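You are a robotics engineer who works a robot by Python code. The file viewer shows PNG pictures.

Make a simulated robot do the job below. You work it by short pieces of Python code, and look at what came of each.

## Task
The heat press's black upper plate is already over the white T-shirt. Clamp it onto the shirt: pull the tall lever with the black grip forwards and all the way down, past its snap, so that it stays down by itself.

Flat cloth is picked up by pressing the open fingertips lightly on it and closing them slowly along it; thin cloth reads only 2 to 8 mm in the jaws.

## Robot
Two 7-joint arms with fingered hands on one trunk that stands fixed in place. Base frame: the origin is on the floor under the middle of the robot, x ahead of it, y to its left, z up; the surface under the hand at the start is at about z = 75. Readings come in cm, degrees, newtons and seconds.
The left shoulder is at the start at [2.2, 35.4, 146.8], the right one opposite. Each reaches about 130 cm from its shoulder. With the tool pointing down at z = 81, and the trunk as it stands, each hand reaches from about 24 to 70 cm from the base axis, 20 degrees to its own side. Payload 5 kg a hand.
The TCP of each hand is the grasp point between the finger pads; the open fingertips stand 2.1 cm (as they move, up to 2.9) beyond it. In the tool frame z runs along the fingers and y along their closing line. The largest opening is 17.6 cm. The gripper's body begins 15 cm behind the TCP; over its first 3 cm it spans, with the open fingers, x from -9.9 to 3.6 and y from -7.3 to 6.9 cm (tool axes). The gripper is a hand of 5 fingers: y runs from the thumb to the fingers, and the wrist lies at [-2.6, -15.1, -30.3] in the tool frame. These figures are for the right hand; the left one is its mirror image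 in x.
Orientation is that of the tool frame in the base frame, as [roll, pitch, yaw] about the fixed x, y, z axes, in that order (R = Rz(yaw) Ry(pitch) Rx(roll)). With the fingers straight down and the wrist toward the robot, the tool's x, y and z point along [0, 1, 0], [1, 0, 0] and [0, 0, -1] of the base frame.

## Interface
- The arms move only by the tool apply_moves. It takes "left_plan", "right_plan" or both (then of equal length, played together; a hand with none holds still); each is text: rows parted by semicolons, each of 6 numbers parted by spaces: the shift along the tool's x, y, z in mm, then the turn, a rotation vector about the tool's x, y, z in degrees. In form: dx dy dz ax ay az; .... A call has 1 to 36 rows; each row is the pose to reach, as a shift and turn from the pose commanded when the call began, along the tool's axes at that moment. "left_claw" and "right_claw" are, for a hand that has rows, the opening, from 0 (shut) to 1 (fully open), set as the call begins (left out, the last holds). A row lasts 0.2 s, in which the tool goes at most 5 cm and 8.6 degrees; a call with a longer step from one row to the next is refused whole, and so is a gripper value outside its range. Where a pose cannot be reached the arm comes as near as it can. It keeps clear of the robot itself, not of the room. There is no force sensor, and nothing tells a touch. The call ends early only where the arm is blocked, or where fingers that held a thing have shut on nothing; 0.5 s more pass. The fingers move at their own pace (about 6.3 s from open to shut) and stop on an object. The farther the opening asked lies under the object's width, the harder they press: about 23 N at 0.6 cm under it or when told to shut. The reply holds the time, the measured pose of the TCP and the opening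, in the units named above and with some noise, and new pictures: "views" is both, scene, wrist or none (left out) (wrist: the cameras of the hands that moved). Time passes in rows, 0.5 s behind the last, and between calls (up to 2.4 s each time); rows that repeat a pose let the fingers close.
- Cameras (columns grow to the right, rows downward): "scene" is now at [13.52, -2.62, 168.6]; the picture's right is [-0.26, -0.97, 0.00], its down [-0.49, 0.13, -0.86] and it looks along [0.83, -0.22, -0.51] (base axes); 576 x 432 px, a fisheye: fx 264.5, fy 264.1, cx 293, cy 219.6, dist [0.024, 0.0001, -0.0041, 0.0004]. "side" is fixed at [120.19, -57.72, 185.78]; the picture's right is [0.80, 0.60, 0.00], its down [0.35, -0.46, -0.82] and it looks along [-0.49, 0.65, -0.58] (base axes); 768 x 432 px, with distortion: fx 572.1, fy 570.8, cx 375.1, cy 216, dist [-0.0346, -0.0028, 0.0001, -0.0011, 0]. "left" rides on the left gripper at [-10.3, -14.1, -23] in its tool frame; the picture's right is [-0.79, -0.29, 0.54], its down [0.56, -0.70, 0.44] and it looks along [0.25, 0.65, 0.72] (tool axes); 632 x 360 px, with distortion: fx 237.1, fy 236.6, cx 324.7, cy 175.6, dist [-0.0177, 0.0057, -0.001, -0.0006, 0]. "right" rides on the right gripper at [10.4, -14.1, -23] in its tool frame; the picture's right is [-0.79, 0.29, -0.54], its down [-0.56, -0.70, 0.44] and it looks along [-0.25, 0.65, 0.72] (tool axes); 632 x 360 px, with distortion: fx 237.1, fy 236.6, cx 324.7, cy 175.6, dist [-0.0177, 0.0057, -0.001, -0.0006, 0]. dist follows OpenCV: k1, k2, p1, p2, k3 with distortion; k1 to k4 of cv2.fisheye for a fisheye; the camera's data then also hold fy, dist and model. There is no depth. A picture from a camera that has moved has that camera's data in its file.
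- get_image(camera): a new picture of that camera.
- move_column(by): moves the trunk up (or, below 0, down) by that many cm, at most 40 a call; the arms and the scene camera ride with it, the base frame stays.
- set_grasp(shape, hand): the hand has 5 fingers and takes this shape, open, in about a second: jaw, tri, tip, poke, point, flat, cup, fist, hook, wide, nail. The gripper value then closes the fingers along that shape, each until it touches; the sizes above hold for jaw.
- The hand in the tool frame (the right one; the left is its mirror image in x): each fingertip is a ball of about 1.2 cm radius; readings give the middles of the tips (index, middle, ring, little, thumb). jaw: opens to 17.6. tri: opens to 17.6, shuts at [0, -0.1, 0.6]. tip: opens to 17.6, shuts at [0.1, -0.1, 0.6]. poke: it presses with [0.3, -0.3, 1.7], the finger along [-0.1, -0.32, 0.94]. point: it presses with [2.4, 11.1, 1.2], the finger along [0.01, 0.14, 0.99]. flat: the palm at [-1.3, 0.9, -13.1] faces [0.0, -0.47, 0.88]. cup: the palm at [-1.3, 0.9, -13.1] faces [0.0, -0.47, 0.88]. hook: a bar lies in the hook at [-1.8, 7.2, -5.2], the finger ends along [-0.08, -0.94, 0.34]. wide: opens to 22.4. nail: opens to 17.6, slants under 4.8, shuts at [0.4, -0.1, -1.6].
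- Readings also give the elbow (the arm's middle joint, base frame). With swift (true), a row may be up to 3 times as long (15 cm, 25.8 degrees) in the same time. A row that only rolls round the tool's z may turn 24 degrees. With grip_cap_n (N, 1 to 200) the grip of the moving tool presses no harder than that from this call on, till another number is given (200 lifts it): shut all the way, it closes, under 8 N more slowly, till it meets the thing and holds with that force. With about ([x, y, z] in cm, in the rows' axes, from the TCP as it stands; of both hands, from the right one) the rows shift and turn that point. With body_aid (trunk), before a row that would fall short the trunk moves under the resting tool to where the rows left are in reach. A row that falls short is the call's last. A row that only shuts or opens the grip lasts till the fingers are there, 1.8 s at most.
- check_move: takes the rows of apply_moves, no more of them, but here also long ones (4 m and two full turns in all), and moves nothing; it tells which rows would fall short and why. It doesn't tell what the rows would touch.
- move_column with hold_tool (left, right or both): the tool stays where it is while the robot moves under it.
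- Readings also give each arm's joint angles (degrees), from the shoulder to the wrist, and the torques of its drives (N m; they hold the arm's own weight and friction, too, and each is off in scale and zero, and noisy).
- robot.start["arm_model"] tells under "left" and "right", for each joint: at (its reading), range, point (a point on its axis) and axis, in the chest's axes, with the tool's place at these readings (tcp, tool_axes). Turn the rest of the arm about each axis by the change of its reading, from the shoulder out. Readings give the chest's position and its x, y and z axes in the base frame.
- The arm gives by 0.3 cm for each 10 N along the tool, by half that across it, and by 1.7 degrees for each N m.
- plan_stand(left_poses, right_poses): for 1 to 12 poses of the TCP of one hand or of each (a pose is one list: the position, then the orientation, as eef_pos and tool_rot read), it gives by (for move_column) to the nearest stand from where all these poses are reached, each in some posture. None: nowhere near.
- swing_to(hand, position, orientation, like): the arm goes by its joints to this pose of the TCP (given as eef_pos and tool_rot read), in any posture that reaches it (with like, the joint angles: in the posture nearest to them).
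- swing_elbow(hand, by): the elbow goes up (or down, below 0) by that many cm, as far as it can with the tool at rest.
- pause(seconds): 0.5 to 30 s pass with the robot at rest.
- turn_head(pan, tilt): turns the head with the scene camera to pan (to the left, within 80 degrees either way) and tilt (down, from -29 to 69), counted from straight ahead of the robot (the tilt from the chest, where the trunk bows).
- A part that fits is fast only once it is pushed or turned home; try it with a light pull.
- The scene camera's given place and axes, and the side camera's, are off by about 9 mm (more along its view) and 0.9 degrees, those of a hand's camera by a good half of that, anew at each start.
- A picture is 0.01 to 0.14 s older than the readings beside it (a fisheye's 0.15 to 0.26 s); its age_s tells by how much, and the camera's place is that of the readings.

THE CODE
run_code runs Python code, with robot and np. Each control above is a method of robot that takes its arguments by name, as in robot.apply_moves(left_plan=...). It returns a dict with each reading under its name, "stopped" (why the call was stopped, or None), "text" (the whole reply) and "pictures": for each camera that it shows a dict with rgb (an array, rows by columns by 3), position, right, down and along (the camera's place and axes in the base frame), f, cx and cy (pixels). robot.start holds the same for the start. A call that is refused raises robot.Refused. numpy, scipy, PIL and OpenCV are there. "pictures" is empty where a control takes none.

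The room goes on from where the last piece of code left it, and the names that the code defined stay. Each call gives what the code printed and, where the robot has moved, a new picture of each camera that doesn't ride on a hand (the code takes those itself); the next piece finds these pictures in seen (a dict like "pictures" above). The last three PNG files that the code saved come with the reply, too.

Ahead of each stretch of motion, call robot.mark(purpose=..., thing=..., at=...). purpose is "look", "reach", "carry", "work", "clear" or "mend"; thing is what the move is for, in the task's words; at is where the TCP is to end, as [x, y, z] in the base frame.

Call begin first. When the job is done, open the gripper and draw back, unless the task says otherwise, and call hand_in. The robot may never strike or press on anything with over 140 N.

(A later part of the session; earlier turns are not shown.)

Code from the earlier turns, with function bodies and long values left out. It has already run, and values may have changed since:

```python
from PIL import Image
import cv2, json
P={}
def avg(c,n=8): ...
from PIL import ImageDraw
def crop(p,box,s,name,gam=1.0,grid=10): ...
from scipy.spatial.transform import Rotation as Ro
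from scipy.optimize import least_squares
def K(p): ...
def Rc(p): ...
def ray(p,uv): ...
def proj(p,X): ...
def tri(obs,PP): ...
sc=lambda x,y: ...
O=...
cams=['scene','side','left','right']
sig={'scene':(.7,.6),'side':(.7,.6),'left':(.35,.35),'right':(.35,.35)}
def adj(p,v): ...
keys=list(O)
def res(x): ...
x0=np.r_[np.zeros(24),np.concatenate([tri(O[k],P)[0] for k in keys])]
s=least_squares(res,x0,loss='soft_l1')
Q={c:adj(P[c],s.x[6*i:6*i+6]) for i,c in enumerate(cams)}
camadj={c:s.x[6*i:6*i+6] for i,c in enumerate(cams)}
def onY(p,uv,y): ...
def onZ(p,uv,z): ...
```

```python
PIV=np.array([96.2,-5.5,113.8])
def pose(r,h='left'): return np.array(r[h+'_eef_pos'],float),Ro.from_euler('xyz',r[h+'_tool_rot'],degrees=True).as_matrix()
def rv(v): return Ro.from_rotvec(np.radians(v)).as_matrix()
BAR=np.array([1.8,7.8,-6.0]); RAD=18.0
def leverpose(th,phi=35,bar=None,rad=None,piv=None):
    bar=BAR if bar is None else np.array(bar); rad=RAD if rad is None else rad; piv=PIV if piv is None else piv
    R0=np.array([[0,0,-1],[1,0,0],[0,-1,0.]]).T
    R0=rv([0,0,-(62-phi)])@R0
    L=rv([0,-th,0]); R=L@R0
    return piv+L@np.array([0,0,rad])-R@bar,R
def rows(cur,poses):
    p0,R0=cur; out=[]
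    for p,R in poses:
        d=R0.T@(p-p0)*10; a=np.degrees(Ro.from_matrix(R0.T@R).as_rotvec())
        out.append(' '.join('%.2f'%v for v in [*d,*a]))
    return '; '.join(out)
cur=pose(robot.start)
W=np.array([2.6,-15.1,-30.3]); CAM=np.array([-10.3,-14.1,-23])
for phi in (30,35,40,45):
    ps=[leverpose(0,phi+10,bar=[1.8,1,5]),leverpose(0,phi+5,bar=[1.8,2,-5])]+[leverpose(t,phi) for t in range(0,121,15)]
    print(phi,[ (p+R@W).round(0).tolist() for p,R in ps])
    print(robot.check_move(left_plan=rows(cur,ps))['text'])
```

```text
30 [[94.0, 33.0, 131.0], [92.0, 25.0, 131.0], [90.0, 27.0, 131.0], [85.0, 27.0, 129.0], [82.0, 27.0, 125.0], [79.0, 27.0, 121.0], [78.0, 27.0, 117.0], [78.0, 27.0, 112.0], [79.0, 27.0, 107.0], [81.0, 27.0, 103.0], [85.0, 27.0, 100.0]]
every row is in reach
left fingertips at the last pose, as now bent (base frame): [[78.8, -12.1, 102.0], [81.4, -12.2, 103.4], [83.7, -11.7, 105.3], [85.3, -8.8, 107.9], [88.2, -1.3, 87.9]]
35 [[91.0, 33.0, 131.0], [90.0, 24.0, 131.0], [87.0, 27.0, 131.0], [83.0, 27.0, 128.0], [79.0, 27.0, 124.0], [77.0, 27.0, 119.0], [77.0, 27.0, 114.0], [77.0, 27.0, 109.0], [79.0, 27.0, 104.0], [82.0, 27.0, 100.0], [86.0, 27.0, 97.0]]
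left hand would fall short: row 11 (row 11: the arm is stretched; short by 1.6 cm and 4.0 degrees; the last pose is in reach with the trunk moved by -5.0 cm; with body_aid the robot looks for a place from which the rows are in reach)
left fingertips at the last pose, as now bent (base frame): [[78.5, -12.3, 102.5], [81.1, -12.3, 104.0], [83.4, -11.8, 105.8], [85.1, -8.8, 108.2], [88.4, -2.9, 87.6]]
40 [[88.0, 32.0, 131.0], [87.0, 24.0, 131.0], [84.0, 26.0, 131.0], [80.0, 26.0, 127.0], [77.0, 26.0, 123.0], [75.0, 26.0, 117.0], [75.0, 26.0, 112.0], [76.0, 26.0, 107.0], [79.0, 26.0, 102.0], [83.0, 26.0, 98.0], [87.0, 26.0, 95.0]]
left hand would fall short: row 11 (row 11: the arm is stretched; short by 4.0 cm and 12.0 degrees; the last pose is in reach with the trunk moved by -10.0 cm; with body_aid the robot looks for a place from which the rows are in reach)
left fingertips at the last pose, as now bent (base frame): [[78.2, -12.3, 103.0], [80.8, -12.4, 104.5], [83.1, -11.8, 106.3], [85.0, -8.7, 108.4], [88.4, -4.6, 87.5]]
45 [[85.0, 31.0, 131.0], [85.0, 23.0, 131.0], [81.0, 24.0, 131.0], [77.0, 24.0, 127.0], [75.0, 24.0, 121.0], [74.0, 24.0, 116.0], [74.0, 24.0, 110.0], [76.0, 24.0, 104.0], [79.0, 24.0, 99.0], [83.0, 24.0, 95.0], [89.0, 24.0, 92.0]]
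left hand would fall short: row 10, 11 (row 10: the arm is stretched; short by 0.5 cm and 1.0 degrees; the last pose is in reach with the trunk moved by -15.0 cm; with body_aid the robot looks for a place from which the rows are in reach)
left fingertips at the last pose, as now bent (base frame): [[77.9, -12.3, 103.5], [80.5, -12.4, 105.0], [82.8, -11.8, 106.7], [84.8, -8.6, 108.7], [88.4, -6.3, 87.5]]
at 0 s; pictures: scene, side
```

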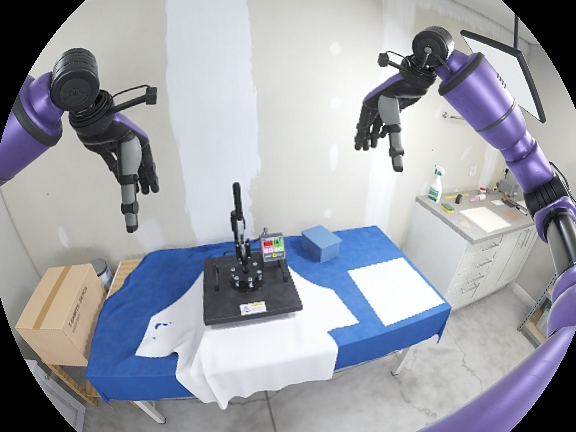

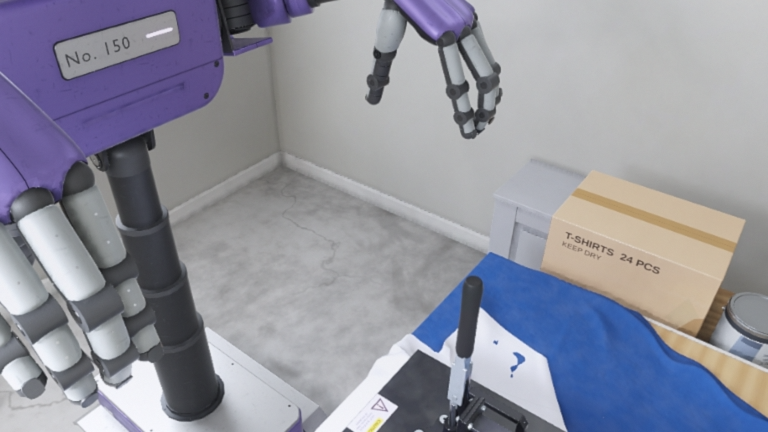

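```python
pre=leverpose(0,45,bar=[1.8,0.5,6])
robot.mark(purpose='reach',thing='the tall lever with the black grip',at=[float(v) for v in leverpose(0)[0].round(1)])
r=robot.set_grasp(shape='hook',hand='left'); print(r['text'])
im={c:avg(c,3) for c in ['left','side','scene']}
crop(im['left'],(0,0,632,360),2,'a.png',.7,50)
crop(im['side'],(330,0,560,170),5,'b.png',.8)
```

```text
time: 1.6
left_eef_pos: [71.55, 18.86, 143.61]
left_tool_rot: [-179.9, -0.1, 90.1]
left_opening: 4.0
left_shape: hook
left_fingertips: [[-1.41, 5.86, -2.74], [1.81, 6.92, -1.41], [4.97, 6.06, -2.31], [8.32, 4.44, -4.93], [-8.76, 8.61, -7.3]]
left_joint angles: [103.2, 37.1, -70.8, 110.8, 72.7, -100.2, 68.9]
left_joint torques: [56.91, 1.65, 33.46, -6.67, -6.06, 2.7, 0.69]
left_elbow: [42.79, 62.75, 157.45]
right_eef_pos: [75.24, -44.41, 149.54]
right_tool_rot: [-179.8, 0.2, 89.9]
right_opening: 17.55
right_shape: jaw
right_fingertips: [[1.06, 10.01, 0.58], [-1.96, 9.95, 0.7], [-4.76, 10.14, -0.09], [-7.45, 9.75, -3.24], [-0.03, -10.11, 0.44]]
right_joint angles: [94.6, 53.4, -53.1, 102.3, -107.4, 102.5, -139.4]
right_joint torques: [49.92, -6.44, 30.64, -5.17, -3.86, -4.49, -0.08]
right_elbow: [34.17, -73.95, 151.33]
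trunk travel left (down, up): [-62.6, 17.5]
chest position: [2.23, 0.03, 146.73]
chest axes: [[0.9998, -0.0002, -0.0205], [0.0002, 1.0, 0.0], [0.0205, 0.0, 0.9998]]
head pan, tilt: [-14.9, 29.9]
at 2 s; pictures: scene, side, a.png, b.png
```

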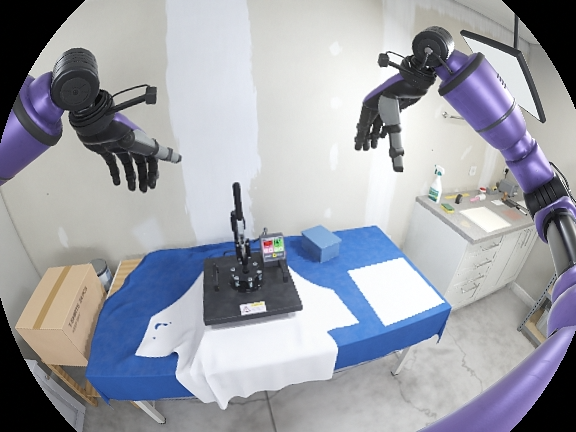

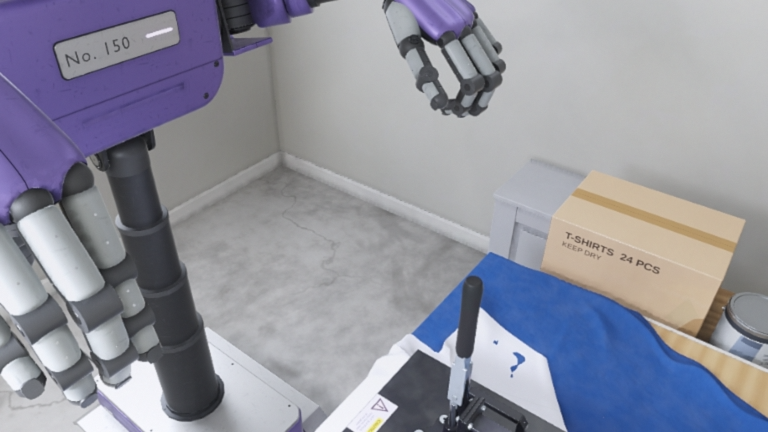

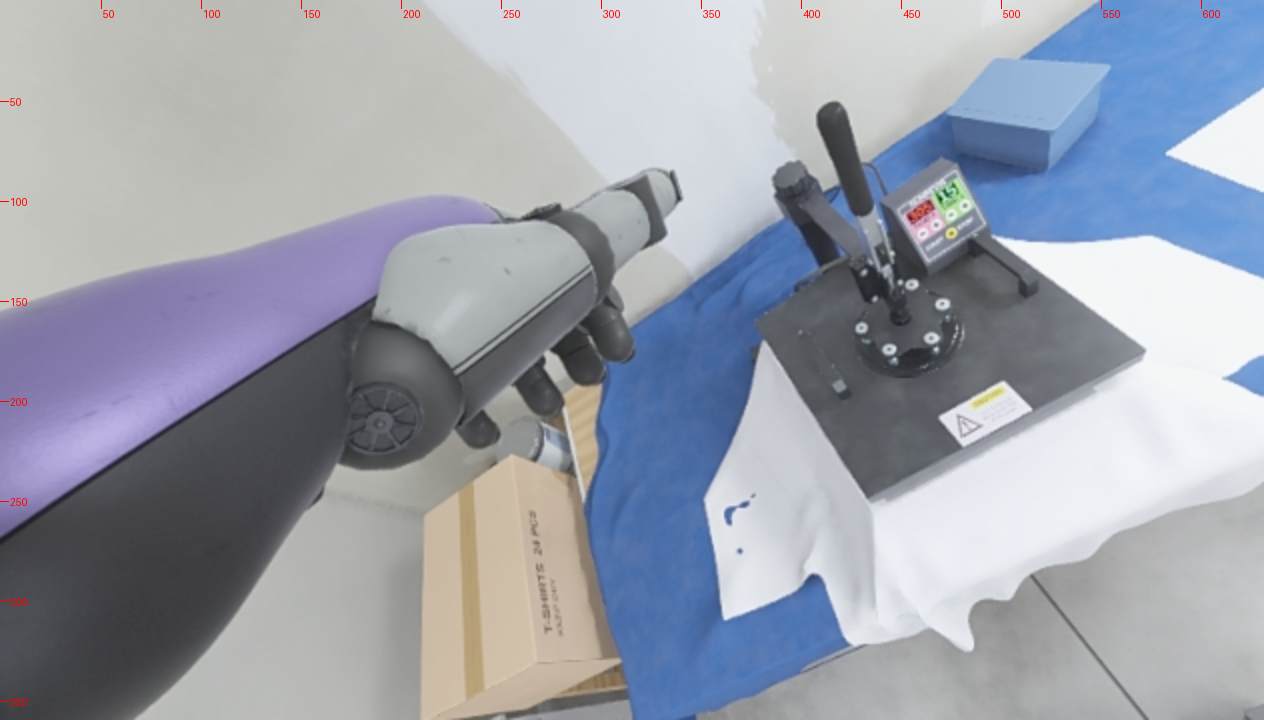

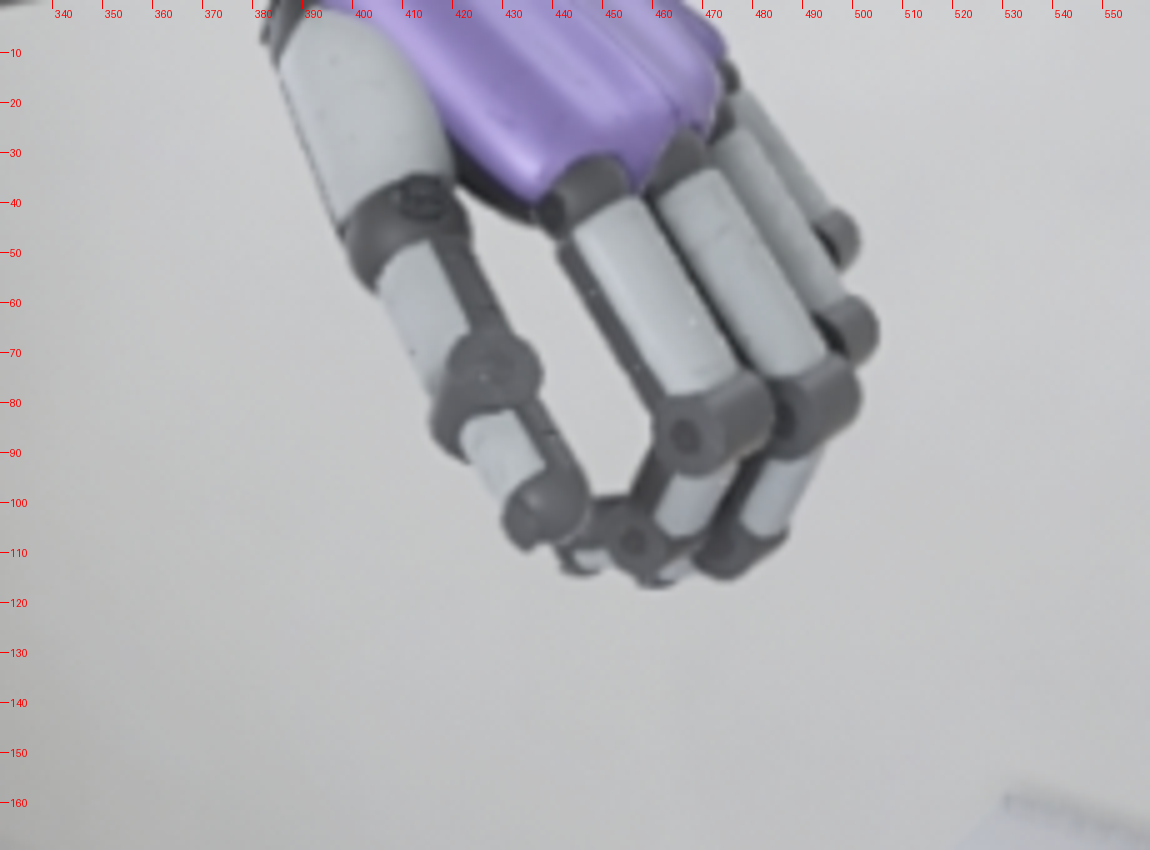

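```python
p,R=pose(r)
tips=np.array(r['left_fingertips'])
print(proj(Q['side'],p+tips@R.T).round(1))
for n,u,x in [('mcp',(440,41),-2.2),('pip',(466.5,86.3),-2.6),('dip',(456,107.3),-2.6),('pipM',(486,83),.6),('dipM',(474.5,108),.6)]:
    print(n,(R.T@(onY(Q['side'],u,p[1]+x)-p)).round(1))
AM=robot.start['arm_model']['left']
def fk(q,rd):
    C=np.array(rd['chest axes']).T; c=np.array(rd['chest position'])
    Rr=np.eye(3);t=np.zeros(3);ax=[];pt=[]
    for i in range(7):
        a=np.array(AM['axis'][i]);a=a/np.linalg.norm(a);o=np.array(AM['point'][i])
        ax.append(C@Rr@a);pt.append(c+C@(Rr@o+t))
        Ri=rv(a*(q[i]-AM['at'][i])); t=t+Rr@(o-Ri@o); Rr=Rr@Ri
    pp=c+C@(Rr@np.array(AM['tcp'])+t); RR=C@Rr@np.array(AM['tool_axes']).T
    ax=np.array(ax);pt=np.array(pt)
    J=np.vstack([np.cross(ax,pp-pt).T/100,ax.T])
    return pp,RR,J,pt,ax
q=np.array(r['left_joint angles']); print(fk(q,r)[:2],fk(q,r)[3])
def ik(q,p,R,rd):
    q=q.copy()
    for i in range(30):
        pp,RR,J,_,_=fk(q,rd); e=np.r_[(p-pp)/100,Ro.from_matrix(R@RR.T).as_rotvec()]
        q+=np.degrees(J.T@np.linalg.solve(J@J.T+1e-4*np.eye(6),e))*.5
    return q
from scipy.spatial.transform import Slerp
def lerp(a,b,s): return a[0]+(b[0]-a[0])*s, Slerp([0,1],Ro.from_matrix([a[1],b[1]]))(s).as_matrix()
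for ps in [lerp(cur,pre,s) for s in np.linspace(.2,1,5)]+[leverpose(t) for t in range(0,106,15)]:
    q=ik(q,*ps,r); print(q.round(0),fk(q,r)[3][3].round(0),ps[0].round(1))
```

```text
[[448.  112.7]
 [463.1 115.2]
 [468.6 102.7]
 [471.5  79.8]
 [440.  106. ]]
mcp [ -2.2   3.9 -14.3]
pip [-2.6  9.4 -8.6]
dip [-2.6  7.9 -4.7]
pipM [ 0.6 11.  -8.5]
dipM [ 0.6  9.5 -3.9]
(array([ 69.47086472,  19.01201286, 144.72730108]), array([[-0.00242778,  0.99996299,  0.01164771],
       [ 0.99999689,  0.00235494,  0.00174191],
       [ 0.00164527,  0.01165082, -0.99996499]])) [[  2.106009    26.870026   146.762659  ]
 [  2.107725    35.450026   146.762659  ]
 [ 13.75191252  44.47604751 149.4169838 ]
 [ 42.70366157  62.7818887  157.25934482]
 [ 48.58010848  50.32601915 163.68701698]
 [ 54.04396194  21.55672807 174.82166169]
 [ 57.40179173  21.5636954  170.46097993]]
[ 94.  39. -66. 102.  75. -84.  65.] [ 43.  64. 151.] [ 76.8  15.1 141.7]
[ 84.  39. -61.  94.  81. -68.  60.] [ 43.  64. 144.] [ 82.   11.4 139.7]
[ 75.  35. -56.  84.  91. -56.  50.] [ 44.  62. 137.] [ 87.1   7.8 137.7]
[ 66.  26. -47.  70. 106. -50.  33.] [ 45.  55. 130.] [ 92.3   4.1 135.6]
[ 63.  12. -36.  46. 121. -55.  11.] [ 47.  44. 126.] [ 97.5   0.4 133.6]
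[ 58.  13. -39.  61. 120. -55.  17.] [ 45.  44. 123.] [ 86.5  -7.3 133.6]
[ 51.  14. -37.  69. 119. -53.   3.] [ 42.  46. 118.] [ 81.7  -7.3 130.4]
[ 45.  14. -34.  74. 118. -54. -13.] [ 39.  46. 114.] [ 77.9  -7.3 126.1]
[ 40.  13. -31.  75. 118. -56. -32.] [ 36.  45. 111.] [ 75.4  -7.3 121. ]
[ 36.  11. -28.  72. 118. -61. -52.] [ 34.  43. 109.] [ 74.2  -7.3 115.3]
[ 35.   8. -25.  66. 119. -67. -72.] [ 33.  41. 108.] [ 74.6  -7.3 109.6]
[ 37.   5. -24.  56. 118. -74. -94.] [ 35.  38. 109.] [ 76.4  -7.3 104.1]
[  43.    2.  -22.   39.  118.  -82. -117.] [ 38.  35. 112.] [79.6 -7.3 99.3]
at 2 s; pictures: none, as the robot has not moved
```

```python
RAD=17.7
cmd=pose(robot.start)
def ease(n): 
    s=np.arange(1,n+1)/n; return s*s*(3-2*s)*.7+s*.3
def go(poses,**kw):
    global cmd
    r=robot.apply_moves(left_plan=rows(cmd,poses),**kw)
    p,R=pose(r)
    if r['stopped']: print('STOPPED',r['text'])
    cmd=poses[-1]
    print('t',r['time'],'pos',p,'err',(p-cmd[0]).round(2),'rot err',np.degrees(Ro.from_matrix(R@cmd[1].T).as_rotvec()).round(1))
    print(r['left_joint angles'],r['left_joint torques'],r['left_elbow'],r['left_fingertips'])
    return r
pre=leverpose(0,50,bar=[1.8,-0.5,1.0])
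ps=[]
for s in ease(16):
    p_,R_=lerp(cmd,pre,s); ps.append((p_+np.array([0,4,0])*4*s*(1-s),R_))
print(robot.check_move(left_plan=rows(cmd,ps))['text'])
robot.mark(purpose='reach',thing='the tall lever with the black grip',at=[float(v) for v in pre[0].round(1)])
r=go(ps)
im={c:avg(c,4) for c in ['left','side','right','scene']}
crop(im['left'],(0,0,632,360),2,'a.png',.7,50)
crop(im['side'],(400,180,640,432),4,'b.png',.8,20)
crop(im['right'],(0,0,240,200),5,'c.png',.7,20)
```

```text
every row is in reach
left fingertips at the last pose, as now bent (base frame): [[103.0, -3.0, 134.8], [103.7, -4.5, 131.6], [103.1, -3.5, 128.4], [102.0, -0.6, 125.1], [106.6, 0.9, 142.1]]
t 6.0 pos [ 96.83  -4.58 133.29] err [-0.07  0.05 -0.01] rot err [-0.  -0.2  0.1]
[57.0, 14.4, -38.2, 62.8, 112.8, -41.3, 22.4] [76.51, 1.06, 24.22, 28.53, 3.76, 3.34, -0.76] [44.63, 45.54, 122.27] [[-1.37, 5.8, -2.94], [1.79, 6.44, -1.78], [5.03, 5.52, -2.7], [8.18, 3.68, -5.36], [-8.73, 8.49, -7.23]]
at 6 s; pictures: scene, side, a.png, b.png, c.png
```

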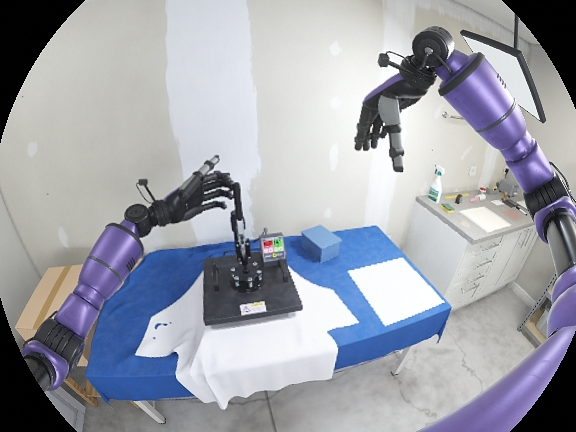

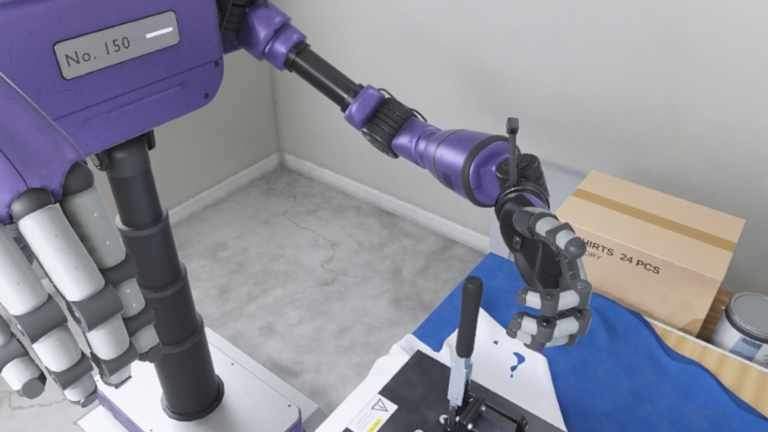

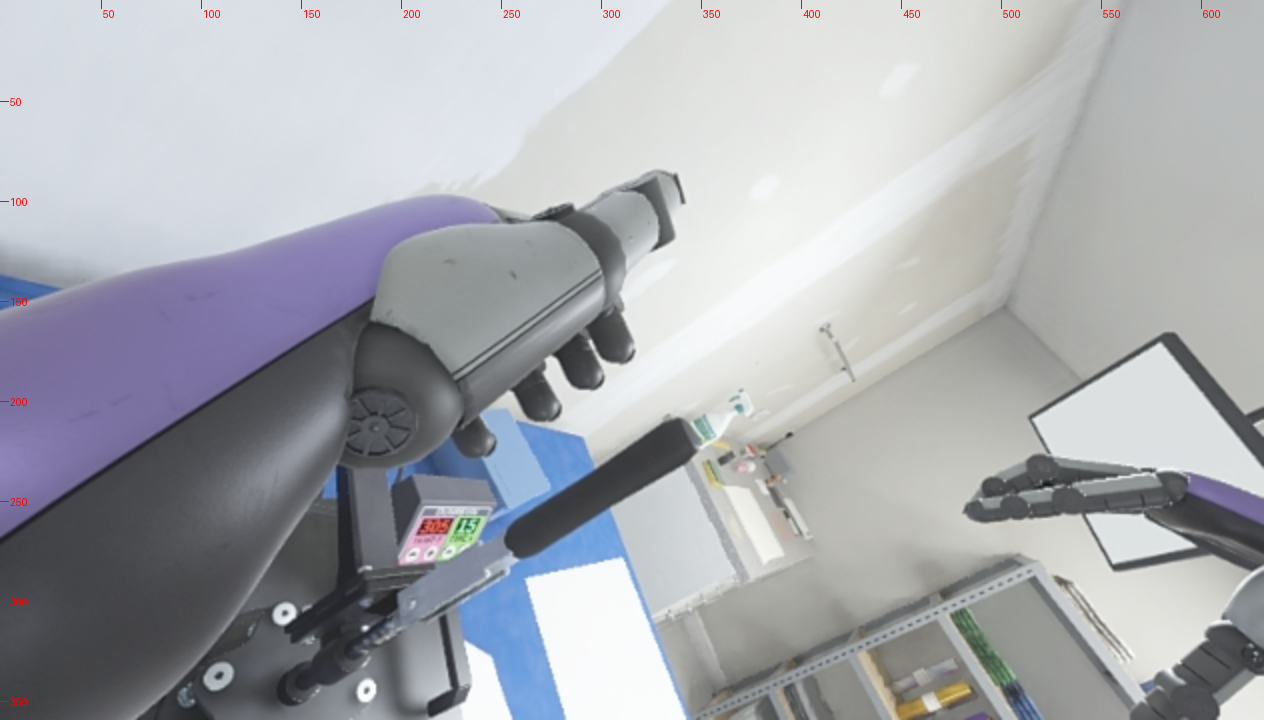

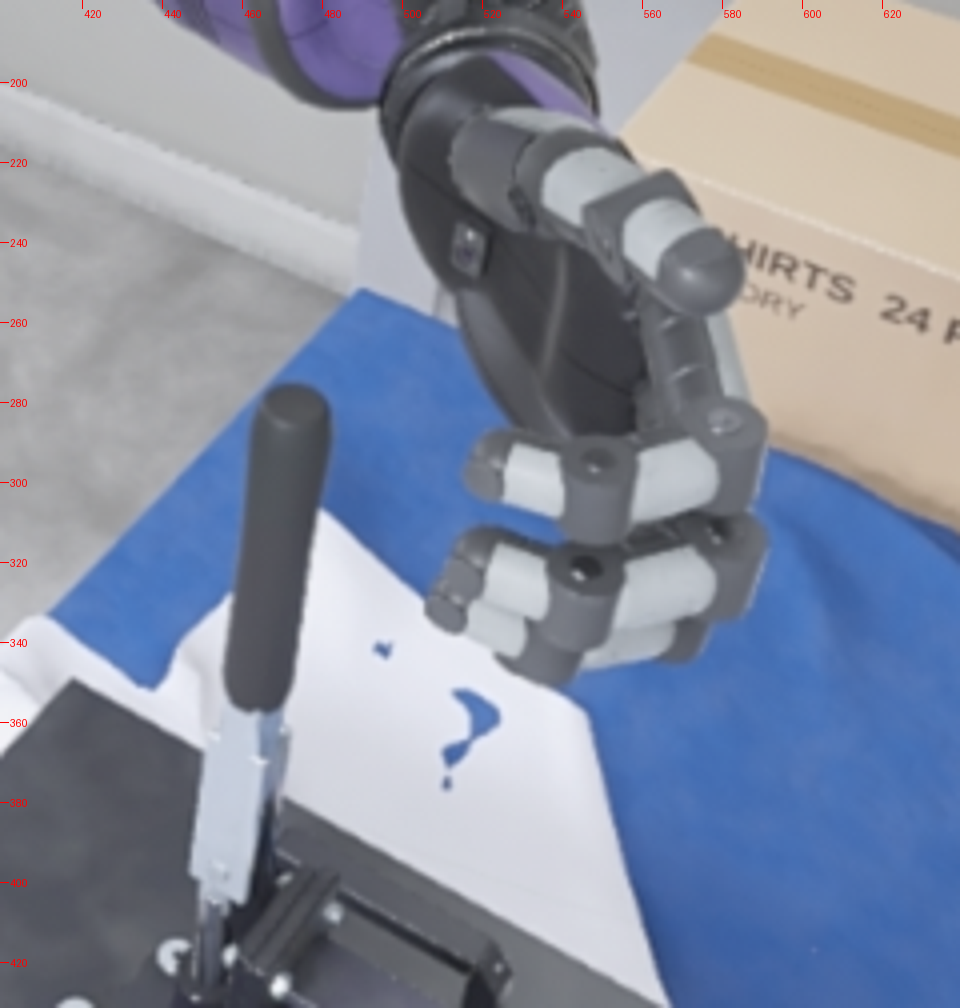

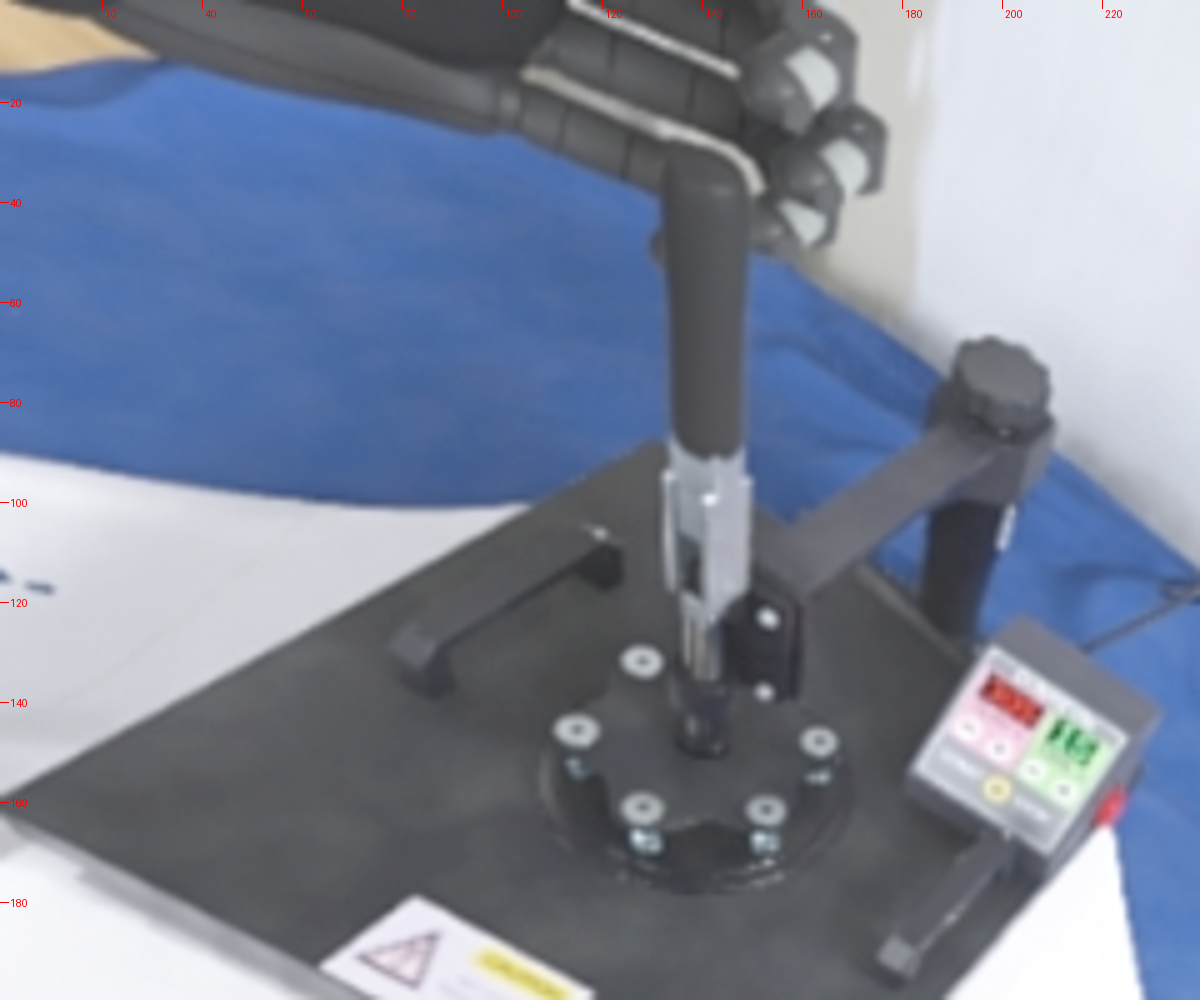

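```python
print(r['left_opening'])
p,R=pose(r); tips=np.array(r['left_fingertips'])
print('tips side',proj(Q['side'],p+tips@R.T).round(1))
print('tips left',proj(im['left'],p+tips@R.T).round(1))
print('tips right',proj(Q['right'],p+tips@R.T).round(1))
R00=pose(robot.start)[1]
def adjleft(pic,R):
    v=camadj['left'];M=R@R00.T; return adj(pic,np.r_[M@v[:3],M@v[3:]])
Q['l2']=adjleft(im['left'],R)
pts=np.array([[96.2,-5.6,136.6],[96.3,-5.5,122.8],[96.2,-4.4,113.8],[97.8,-.2,98.8],[93.8,-10.6,98.9],[103.1,-18.8,98.8]])
print(proj(Q['l2'],pts).round(1)); print(proj(im['left'],pts).round(1))
crop(im['left'],(130,250,280,360),9,'a.png',.6)
for n,u in [('pip',(580,284.5)),('dip',(549,294.5))]: print(n,(R.T@(onZ(Q['side'],u,p[2]+2.5)-p)).round(1))
```

```text
4.0
tips side [[528.9 302.3]
 [523.6 326.8]
 [518.8 336.7]
 [516.9 335.7]
 [577.6 253.9]]
tips left [[308.6 174.5]
 [294.3 188.1]
 [272.7 203.7]
 [240.9 221. ]
 [331.1 104.1]]
tips right [[155.1  21.6]
 [161.8  39.1]
 [153.8  49.3]
 [135.8  53.7]
 [151.6 -35.3]]
[[355.4 216.1]
 [269.7 269.1]
 [217.8 299.5]
 [122.3 335.9]
 [193.6 344.6]
 [222.6 286.4]]
[[354.  217.2]
 [268.4 269.3]
 [216.4 299.4]
 [120.5 335.4]
 [191.7 344.4]
 [221.  286.3]]
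pip [-2.5  8.7 -9.7]
dip [-2.5  7.2 -5. ]
at 6 s; pictures: a.png
```

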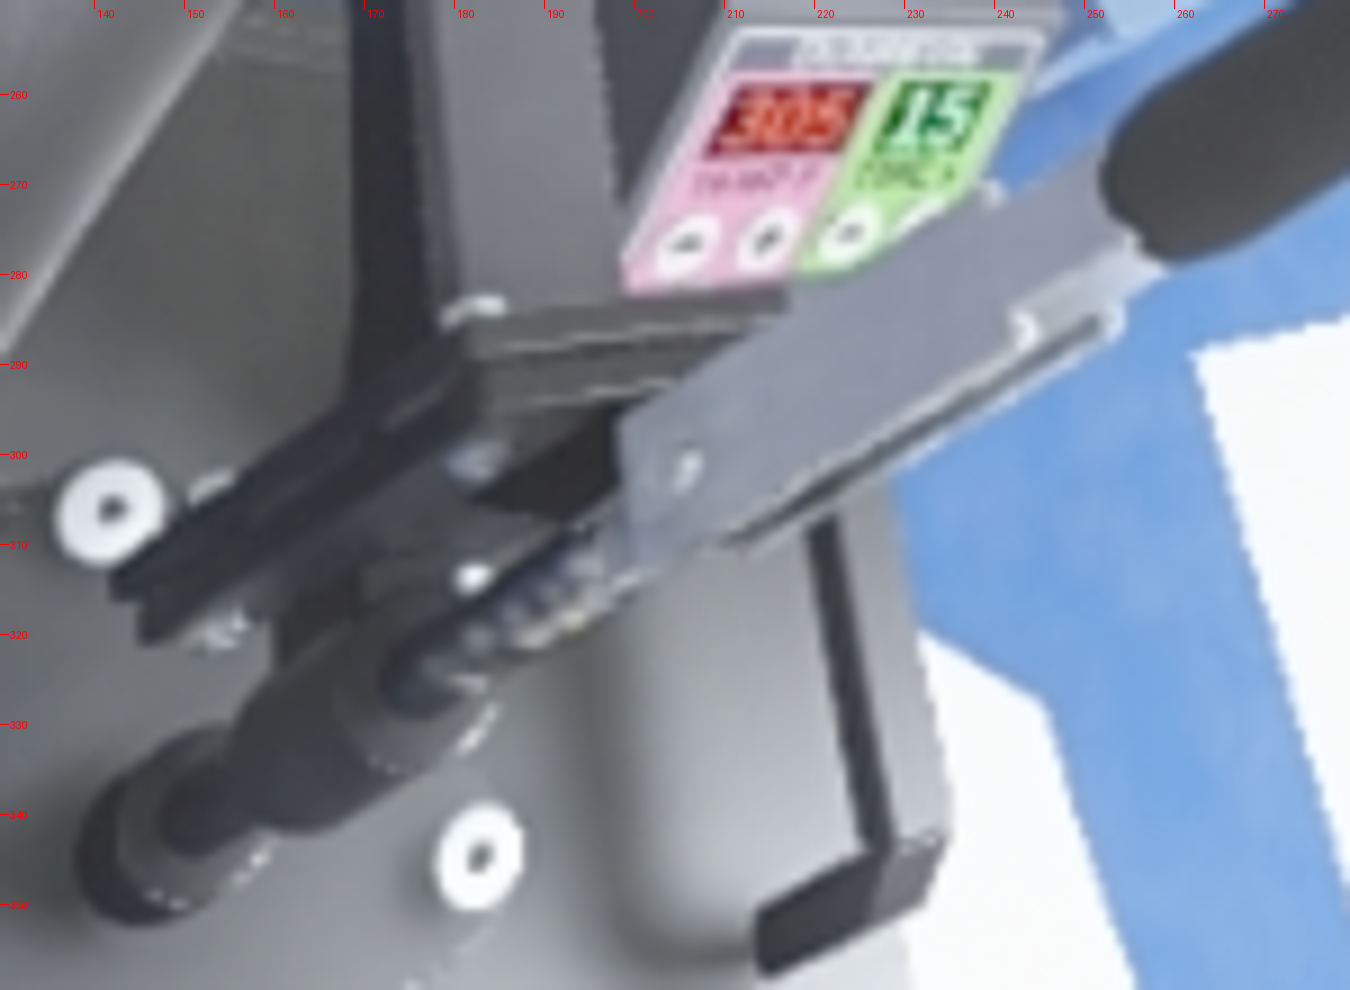

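```python
pf,Rf,_,_,_=fk(np.array(r['left_joint angles']),r); print(pf-p,np.degrees(Ro.from_matrix(Rf@R.T).as_rotvec()))
for c in im: print(c,im[c]['position'],im[c]['along'],im[c]['right'])
print(r['chest position'],r['chest axes'],r['right_eef_pos'],r['right_tool_rot'])
crop(im['left'],(200,70,380,250),7,'a.png',.6)
crop(im['scene'],(170,140,270,230),11,'b.png',.6)
crop(im['left'],(80,290,200,360),9,'c.png',.6)
```

```text
[-2.01117048  0.04595147  1.32883425] [-0.06357118 -0.67991856  0.12336849]
left [ 87.59  20.86 143.69] [ 0.492  -0.8333 -0.2522] [-0.3925 -0.4709  0.7901]
side [120.19 -57.72 185.78] [-0.4925  0.6504 -0.5783] [0.7972 0.6037 0.    ]
right [ 61.06 -33.97 172.56] [ 0.6495 -0.2546 -0.7165] [ 0.2883 -0.7895  0.5418]
scene [ 13.48  -2.62 168.61] [ 0.8304 -0.2236 -0.5103] [-0.2579 -0.9662  0.0037]
[2.24, 0.04, 146.74] [[0.9998, -0.0002, -0.0205], [0.0002, 1.0, 0.0], [0.0205, 0.0, 0.9998]] [75.23, -44.41, 149.55] [-179.9, 0.2, 89.9]
at 6 s; pictures: a.png, b.png, c.png
```

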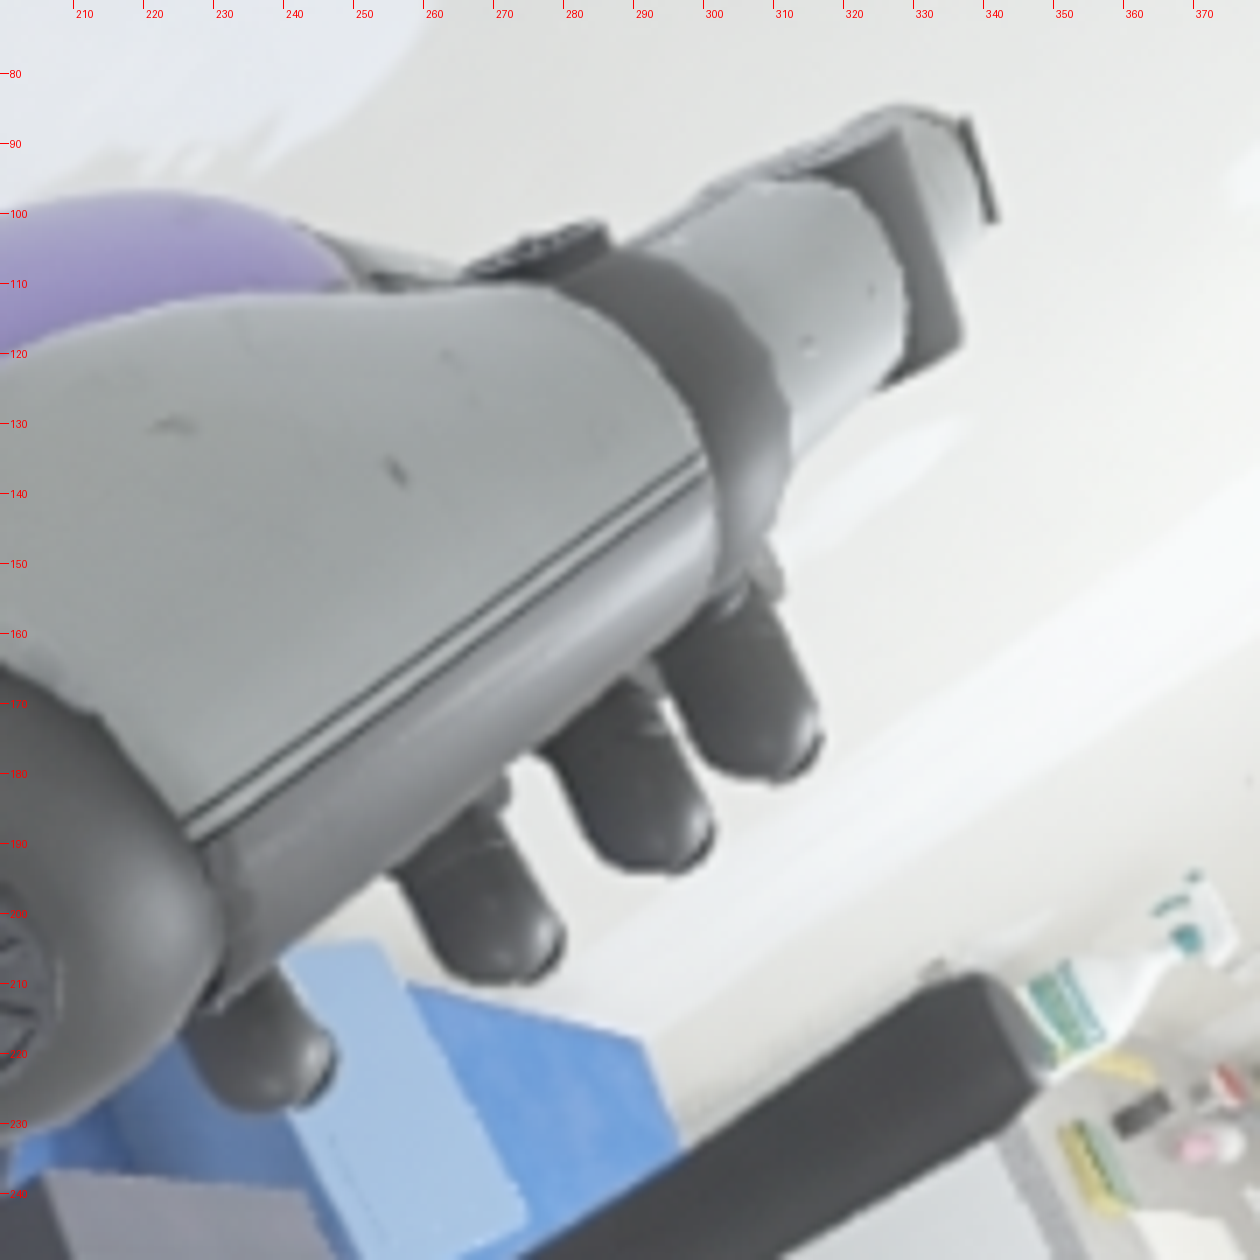

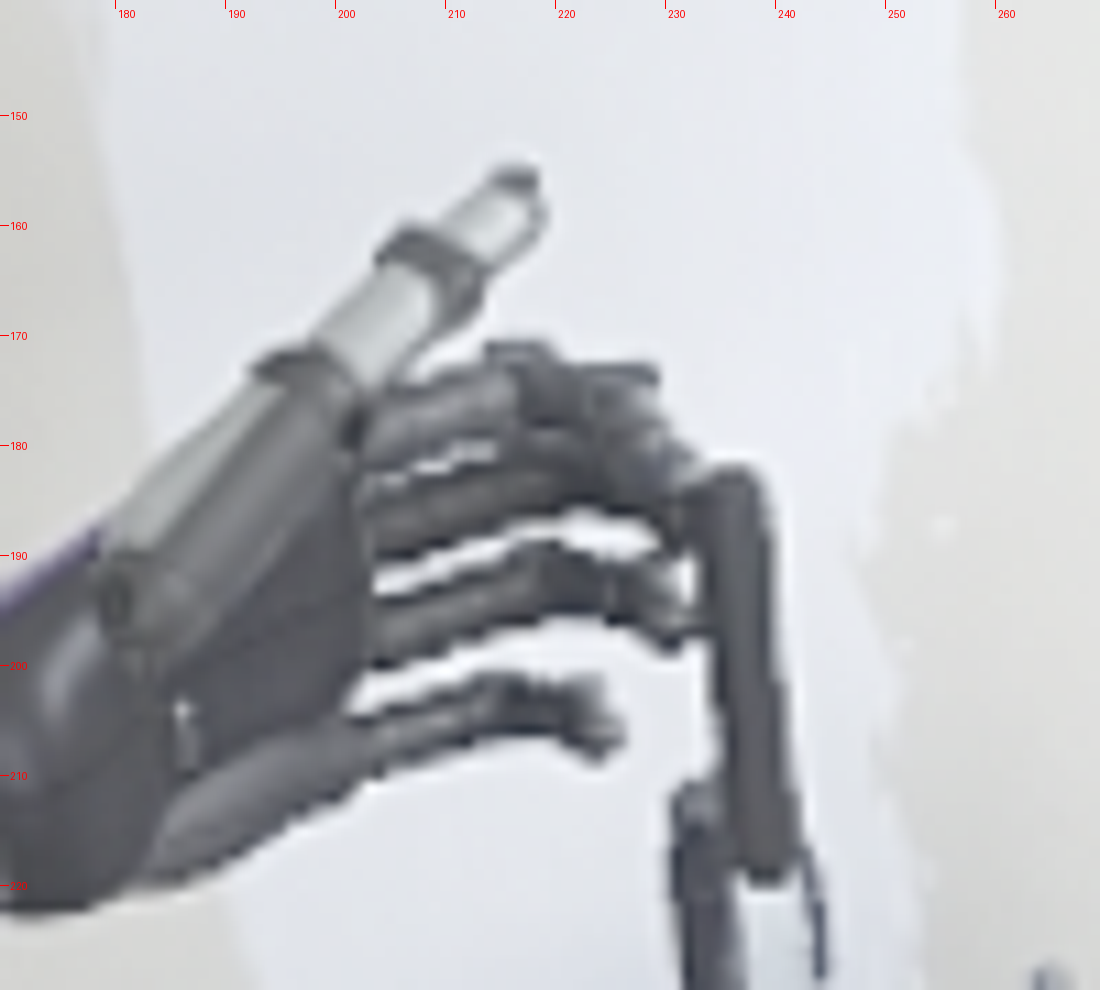

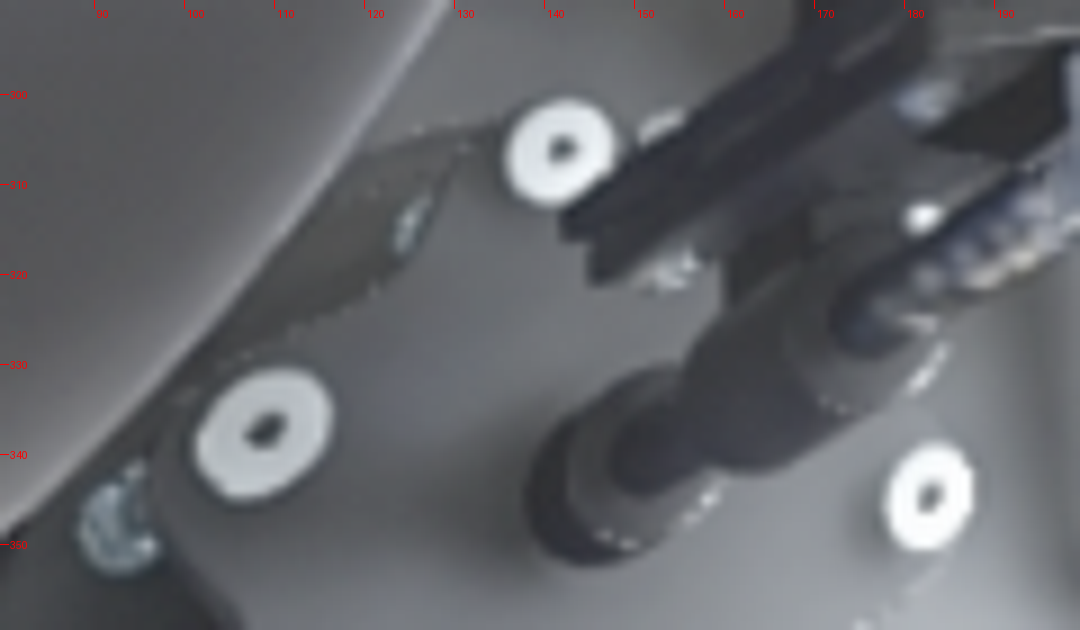

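```python
r1=r; im1=im; p1,R1=pose(r); tips1=p1+tips@R1.T
O2={k:dict(v) for k,v in O.items()}
O2['A']['l2']=(108.9,337.3);O2['D']['l2']=(182.8,344.7);O2['top']['l2']=(344,216.5);O2['gripbot']['l2']=(260,269.5)
O2['b1']=dict(left=(460.5,117),right=(193,145.5),l2=(205.8,276.6))
O2['b2']=dict(left=(467.4,112.5),right=(199.2,149.6),l2=(214.8,276))
O2['b3']=dict(left=(474.8,107.7),right=(205.8,154),l2=(223.8,275.3))
TO={'l2':{0:(306.5,171.5),1:(291.5,185.3),2:(269.8,201.3),3:(237.3,219)},'side':{0:(524.5,295.5),1:(520,320),4:(574,247)},'right':{0:(155,16),1:(161,34)},'scene':{4:(216,158.5),2:(229.5,195.3),3:(223,205.5)}}
tips0=np.array([71.55,18.86,143.61])+np.array([[-1.41,5.86,-2.74],[-8.76,8.61,-7.3]])@R00.T
keys=list(O2)
def build(x):
    PP={c:adj(P[c],x[6*i:6*i+6]) for i,c in enumerate(cams)}
    v=x[12:18];M=R1@R00.T
    PP['l2']=adj(im1['left'],np.r_[M@v[:3],M@v[3:]]+x[24:30]); return PP
def res(x):
    r=[];PP=build(x)
    for i,c in enumerate(cams):
        v=x[6*i:6*i+6]; r+=list(v[:3]/sig[c][0]/1.3)+list(v[3:]/sig[c][1]/1.3)
    r+=list(x[24:30]/.15)
    for j,k in enumerate(keys):
        X=x[30+3*j:33+3*j]
        for c,uv in O2[k].items(): r+=list((proj(PP[c],X)[0]-uv)/(1.2 if k in('top','gripbot','knob') else .4))
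    for c in TO:
        for i,uv in TO[c].items(): r+=list((proj(PP[c],tips1[i])[0]-uv)/1.5)
    r+=list((proj(PP['side'],tips0)-[(446.5,107),(439,100)]).ravel()/1.5)
    return np.array(r)
x0=np.r_[s_.x[:24] if 's_' in globals() else np.concatenate([camadj[c] for c in cams]),np.zeros(6),np.concatenate([tri(O2[k],Q)[0] for k in keys])]
s_=least_squares(res,x0); print(s_.cost,s_.x[:30].reshape(5,6).round(2)); print(s_.fun[-28:].round(1))
Q=build(s_.x); camadj={c:s_.x[6*i:6*i+6] for i,c in enumerate(cams)}
XX={}
for k,o in O2.items(): 
    X,e=tri(o,Q); XX[k]=X; print(k,X.round(1),e)
y0=XX['gripbot'][1]
for w in (1,1.2,1.4): print(w,onY(Q['side'],(454.8,397.3),y0-w).round(2),onY(Q['l2'],(204.8,301.5),y0+w).round(2))
for n,u in [('pip',(580,284.5)),('dip',(549,294.5))]: print(n,(R1.T@(onZ(Q['side'],u,p1[2]+2.5)-p1)).round(1))
for n,u,x in [('mcp',(440,41),-2.2),('pip',(466.5,86.3),-2.6),('dip',(456,107.3),-2.6),('inner1',(441,50),-2.2),('inner2',(459,80),-2.2),('pipM',(486,83),.6),('dipM',(474.5,108),.6)]:
    print(n,(R00.T@(onY(Q['side'],u,18.86+x)-[71.55,18.86,143.61])).round(1))
```

```text
19.959064620633512 [[-0.91 -0.3   0.8  -0.06 -0.14 -0.08]
 [ 0.41  0.25  0.04 -0.15 -0.2   0.57]
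 [ 0.2   0.13 -0.78  0.57  0.26 -0.02]
 [ 0.04 -0.23 -0.42 -0.74 -0.   -0.06]
 [ 0.02 -0.05  0.04 -0.04  0.   -0.  ]]
[-0.  -0.2  0.4  0.   0.2  0.1  0.1  0.1  0.9 -0.1  0.4 -0.2  0.2  0.2
 -0.7  1.  -0.2  0.9 -0.5 -0.2  0.2  0.1 -0.1 -0.   0.  -0.  -0.5  0.1]
top [ 96.6  -5.5 135.5] {'side': array([-0.7,  0.1]), 'left': array([-0.2, -0.2]), 'right': array([ 0.2, -0.2]), 'scene': array([-0.2,  0.3]), 'l2': array([ 0.2, -0.3])}
A [98.4 -0.1 96.8] {'left': array([-0.1, -0.1]), 'right': array([-0., -0.]), 'scene': array([0. , 0.1]), 'l2': array([ 0.1, -0. ])}
B [92.7 -1.1 97. ] {'left': array([0.1, 0. ]), 'right': array([-0.2,  0. ]), 'scene': array([-0.1, -0.1]), 'side': array([-0. ,  0.3])}
C [90.8 -6.3 96.9] {'left': array([ 0., -0.]), 'right': array([-0. , -0.1]), 'scene': array([0.1, 0.1])}
D [ 94.4 -10.7  96.9] {'left': array([ 0.1, -0.1]), 'right': array([ 0.1, -0.2]), 'scene': array([-0.1,  0.2]), 'l2': array([ 0.4, -0.1])}
E [100.   -9.7  96.8] {'left': array([0. , 0.1]), 'right': array([ 0., -0.]), 'scene': array([ 0., -0.])}
yel [103.8 -19.   96.8] {'left': array([ 0.2, -0.2]), 'right': array([ 0. , -0.1]), 'scene': array([-0.1,  0.1])}
FL [77.4 13.4 91.7] {'side': array([-0.4,  0.5]), 'left': array([0.3, 0. ]), 'scene': array([-0.5, -0.2])}
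FR [ 77.3 -24.2  91.4] {'left': array([-0.5,  0.4]), 'right': array([0.1, 0.4]), 'scene': array([ 0. , -0.3])}
knob [120.3  -5.1 111.7] {'left': array([-0., -0.]), 'right': array([-0.,  0.])}
gripbot [ 96.7  -5.5 121.6] {'side': array([-0.6,  0. ]), 'left': array([0.2, 0.2]), 'right': array([0.1, 0. ]), 'scene': array([-0. , -0.5]), 'l2': array([-1. ,  0.2])}
l1 [82.6 -0.8 92.1] {'left': array([-0.2, -0.2]), 'right': array([-0.1, -0.1]), 'scene': array([0.5, 0.3]), 'side': array([ 0.6, -0.6])}
l2 [ 82.5 -10.4  91.9] {'left': array([ 0.4, -0.2]), 'right': array([ 0.2, -0. ]), 'scene': array([-0.3,  0.1])}
l3 [ 77.3 -10.2  91.7] {'left': array([-0.3,  0.1]), 'right': array([-0.2, -0.2]), 'scene': array([0.4, 0. ])}
l4 [77.5 -0.6 91.6] {'left': array([-0.4, -0.1]), 'right': array([ 0. , -0.1]), 'scene': array([0.2, 0.1]), 'side': array([-0.1, -0.2])}
RL [115.4  13.4  91.6] {'left': array([-0.2,  0.4]), 'right': array([0.2, 0.3]), 'scene': array([ 0.1, -0.3])}
b1 [105.3 -15.6  98.8] {'left': array([ 0.1, -0.1]), 'right': array([-0. , -0.1]), 'l2': array([-0.1, -0. ])}
b2 [105.3 -17.8  98.9] {'left': array([ 0., -0.]), 'right': array([ 0., -0.]), 'l2': array([0., 0.])}
b3 [105.3 -20.2  98.8] {'left': array([ 0. , -0.1]), 'right': array([ 0., -0.]), 'l2': array([-0. ,  0.1])}
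1 [ 96.77  -6.46 112.22] [ 96.66  -4.46 111.9 ]
1.2 [ 96.87  -6.66 112.51] [ 96.59  -4.26 112.16]
1.4 [ 96.96  -6.86 112.79] [ 96.52  -4.06 112.42]
pip [-2.5  9.7 -8.9]
dip [-2.5  8.2 -4.2]
mcp [ -2.2   4.3 -13.5]
pip [-2.6  9.7 -7.7]
dip [-2.6  8.3 -3.8]
inner1 [ -2.2   4.6 -12.2]
inner2 [-2.2  8.1 -8.2]
pipM [ 0.6 11.4 -7.6]
dipM [ 0.6  9.9 -3. ]
at 6 s; pictures: none, as the robot has not moved
```

```python
from scipy.interpolate import CubicSpline
PIV=np.array([96.7,-5.5,112.3]); RAD=18.0; BAR=np.array([1.8,4.4,-9.7])
b0=cmd[1].T@(PIV+[0,0,RAD]-cmd[0]); print(b0)
cs=CubicSpline([0,.45,.75,1],[b0,[1.9,0,-5],[1.8,1.8,-8.2],BAR])
ps=[leverpose(0,50-17*s,bar=cs(s)) for s in ease(9)]
print(robot.check_move(left_plan=rows(cmd,ps))['text'])
robot.mark(purpose='reach',thing='the tall lever with the black grip',at=[float(v) for v in ps[-1][0].round(1)])
r=go(ps); LOG=[(0,r)]
phi=lambda t:33-11*t/90
ps=[leverpose(t,phi(t)) for t in 50*ease(13)]
robot.mark(purpose='work',thing='the tall lever with the black grip',at=[float(v) for v in ps[-1][0].round(1)])
r=go(ps); LOG.append((50,r))
def look():
    global im
    im={c:avg(c,3) for c in ['left','side','right','scene']}
    crop(im['left'],(100,60,460,360),3,'a.png',.6,20)
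    crop(im['side'],(260,230,540,432),4,'b.png',.7,20)
    crop(im['right'],(0,0,240,260),5,'c.png',.6,20)
look()
```

```text
[ 3.         -0.0109262   0.89604415]
every row is in reach
left fingertips at the last pose, as now bent (base frame): [[94.4, -12.0, 133.6], [94.5, -13.3, 130.4], [94.1, -12.0, 127.2], [93.8, -8.9, 124.0], [98.9, -9.5, 140.9]]
t 8.3 pos [ 88.14 -11.73 132.15] err [-0.01  0.12  0.05] rot err [-0.1 -0.6 -0.3]
[58.7, 7.8, -37.8, 56.0, 118.0, -57.3, 14.3] [73.84, -5.06, 23.89, 30.63, 6.11, 1.29, -0.62] [45.86, 39.99, 123.06] [[-1.37, 5.8, -2.94], [1.79, 6.44, -1.78], [5.03, 5.52, -2.7], [8.15, 3.72, -5.24], [-8.72, 8.39, -7.36]]
t 11.6 pos [ 75.65 -10.72 118.26] err [0.02 0.18 0.26] rot err [-0.  -0.4 -0.1]
[43.8, 10.7, -33.8, 71.9, 114.2, -61.0, -35.3] [61.52, -5.7, 19.32, 28.32, 6.35, 1.28, -0.06] [38.26, 42.9, 112.77] [[-1.37, 5.8, -2.94], [1.79, 6.44, -1.78], [5.03, 5.52, -2.7], [8.11, 3.79, -5.34], [-8.69, 8.53, -7.27]]
at 12 s; pictures: scene, side, a.png, b.png, c.png
```

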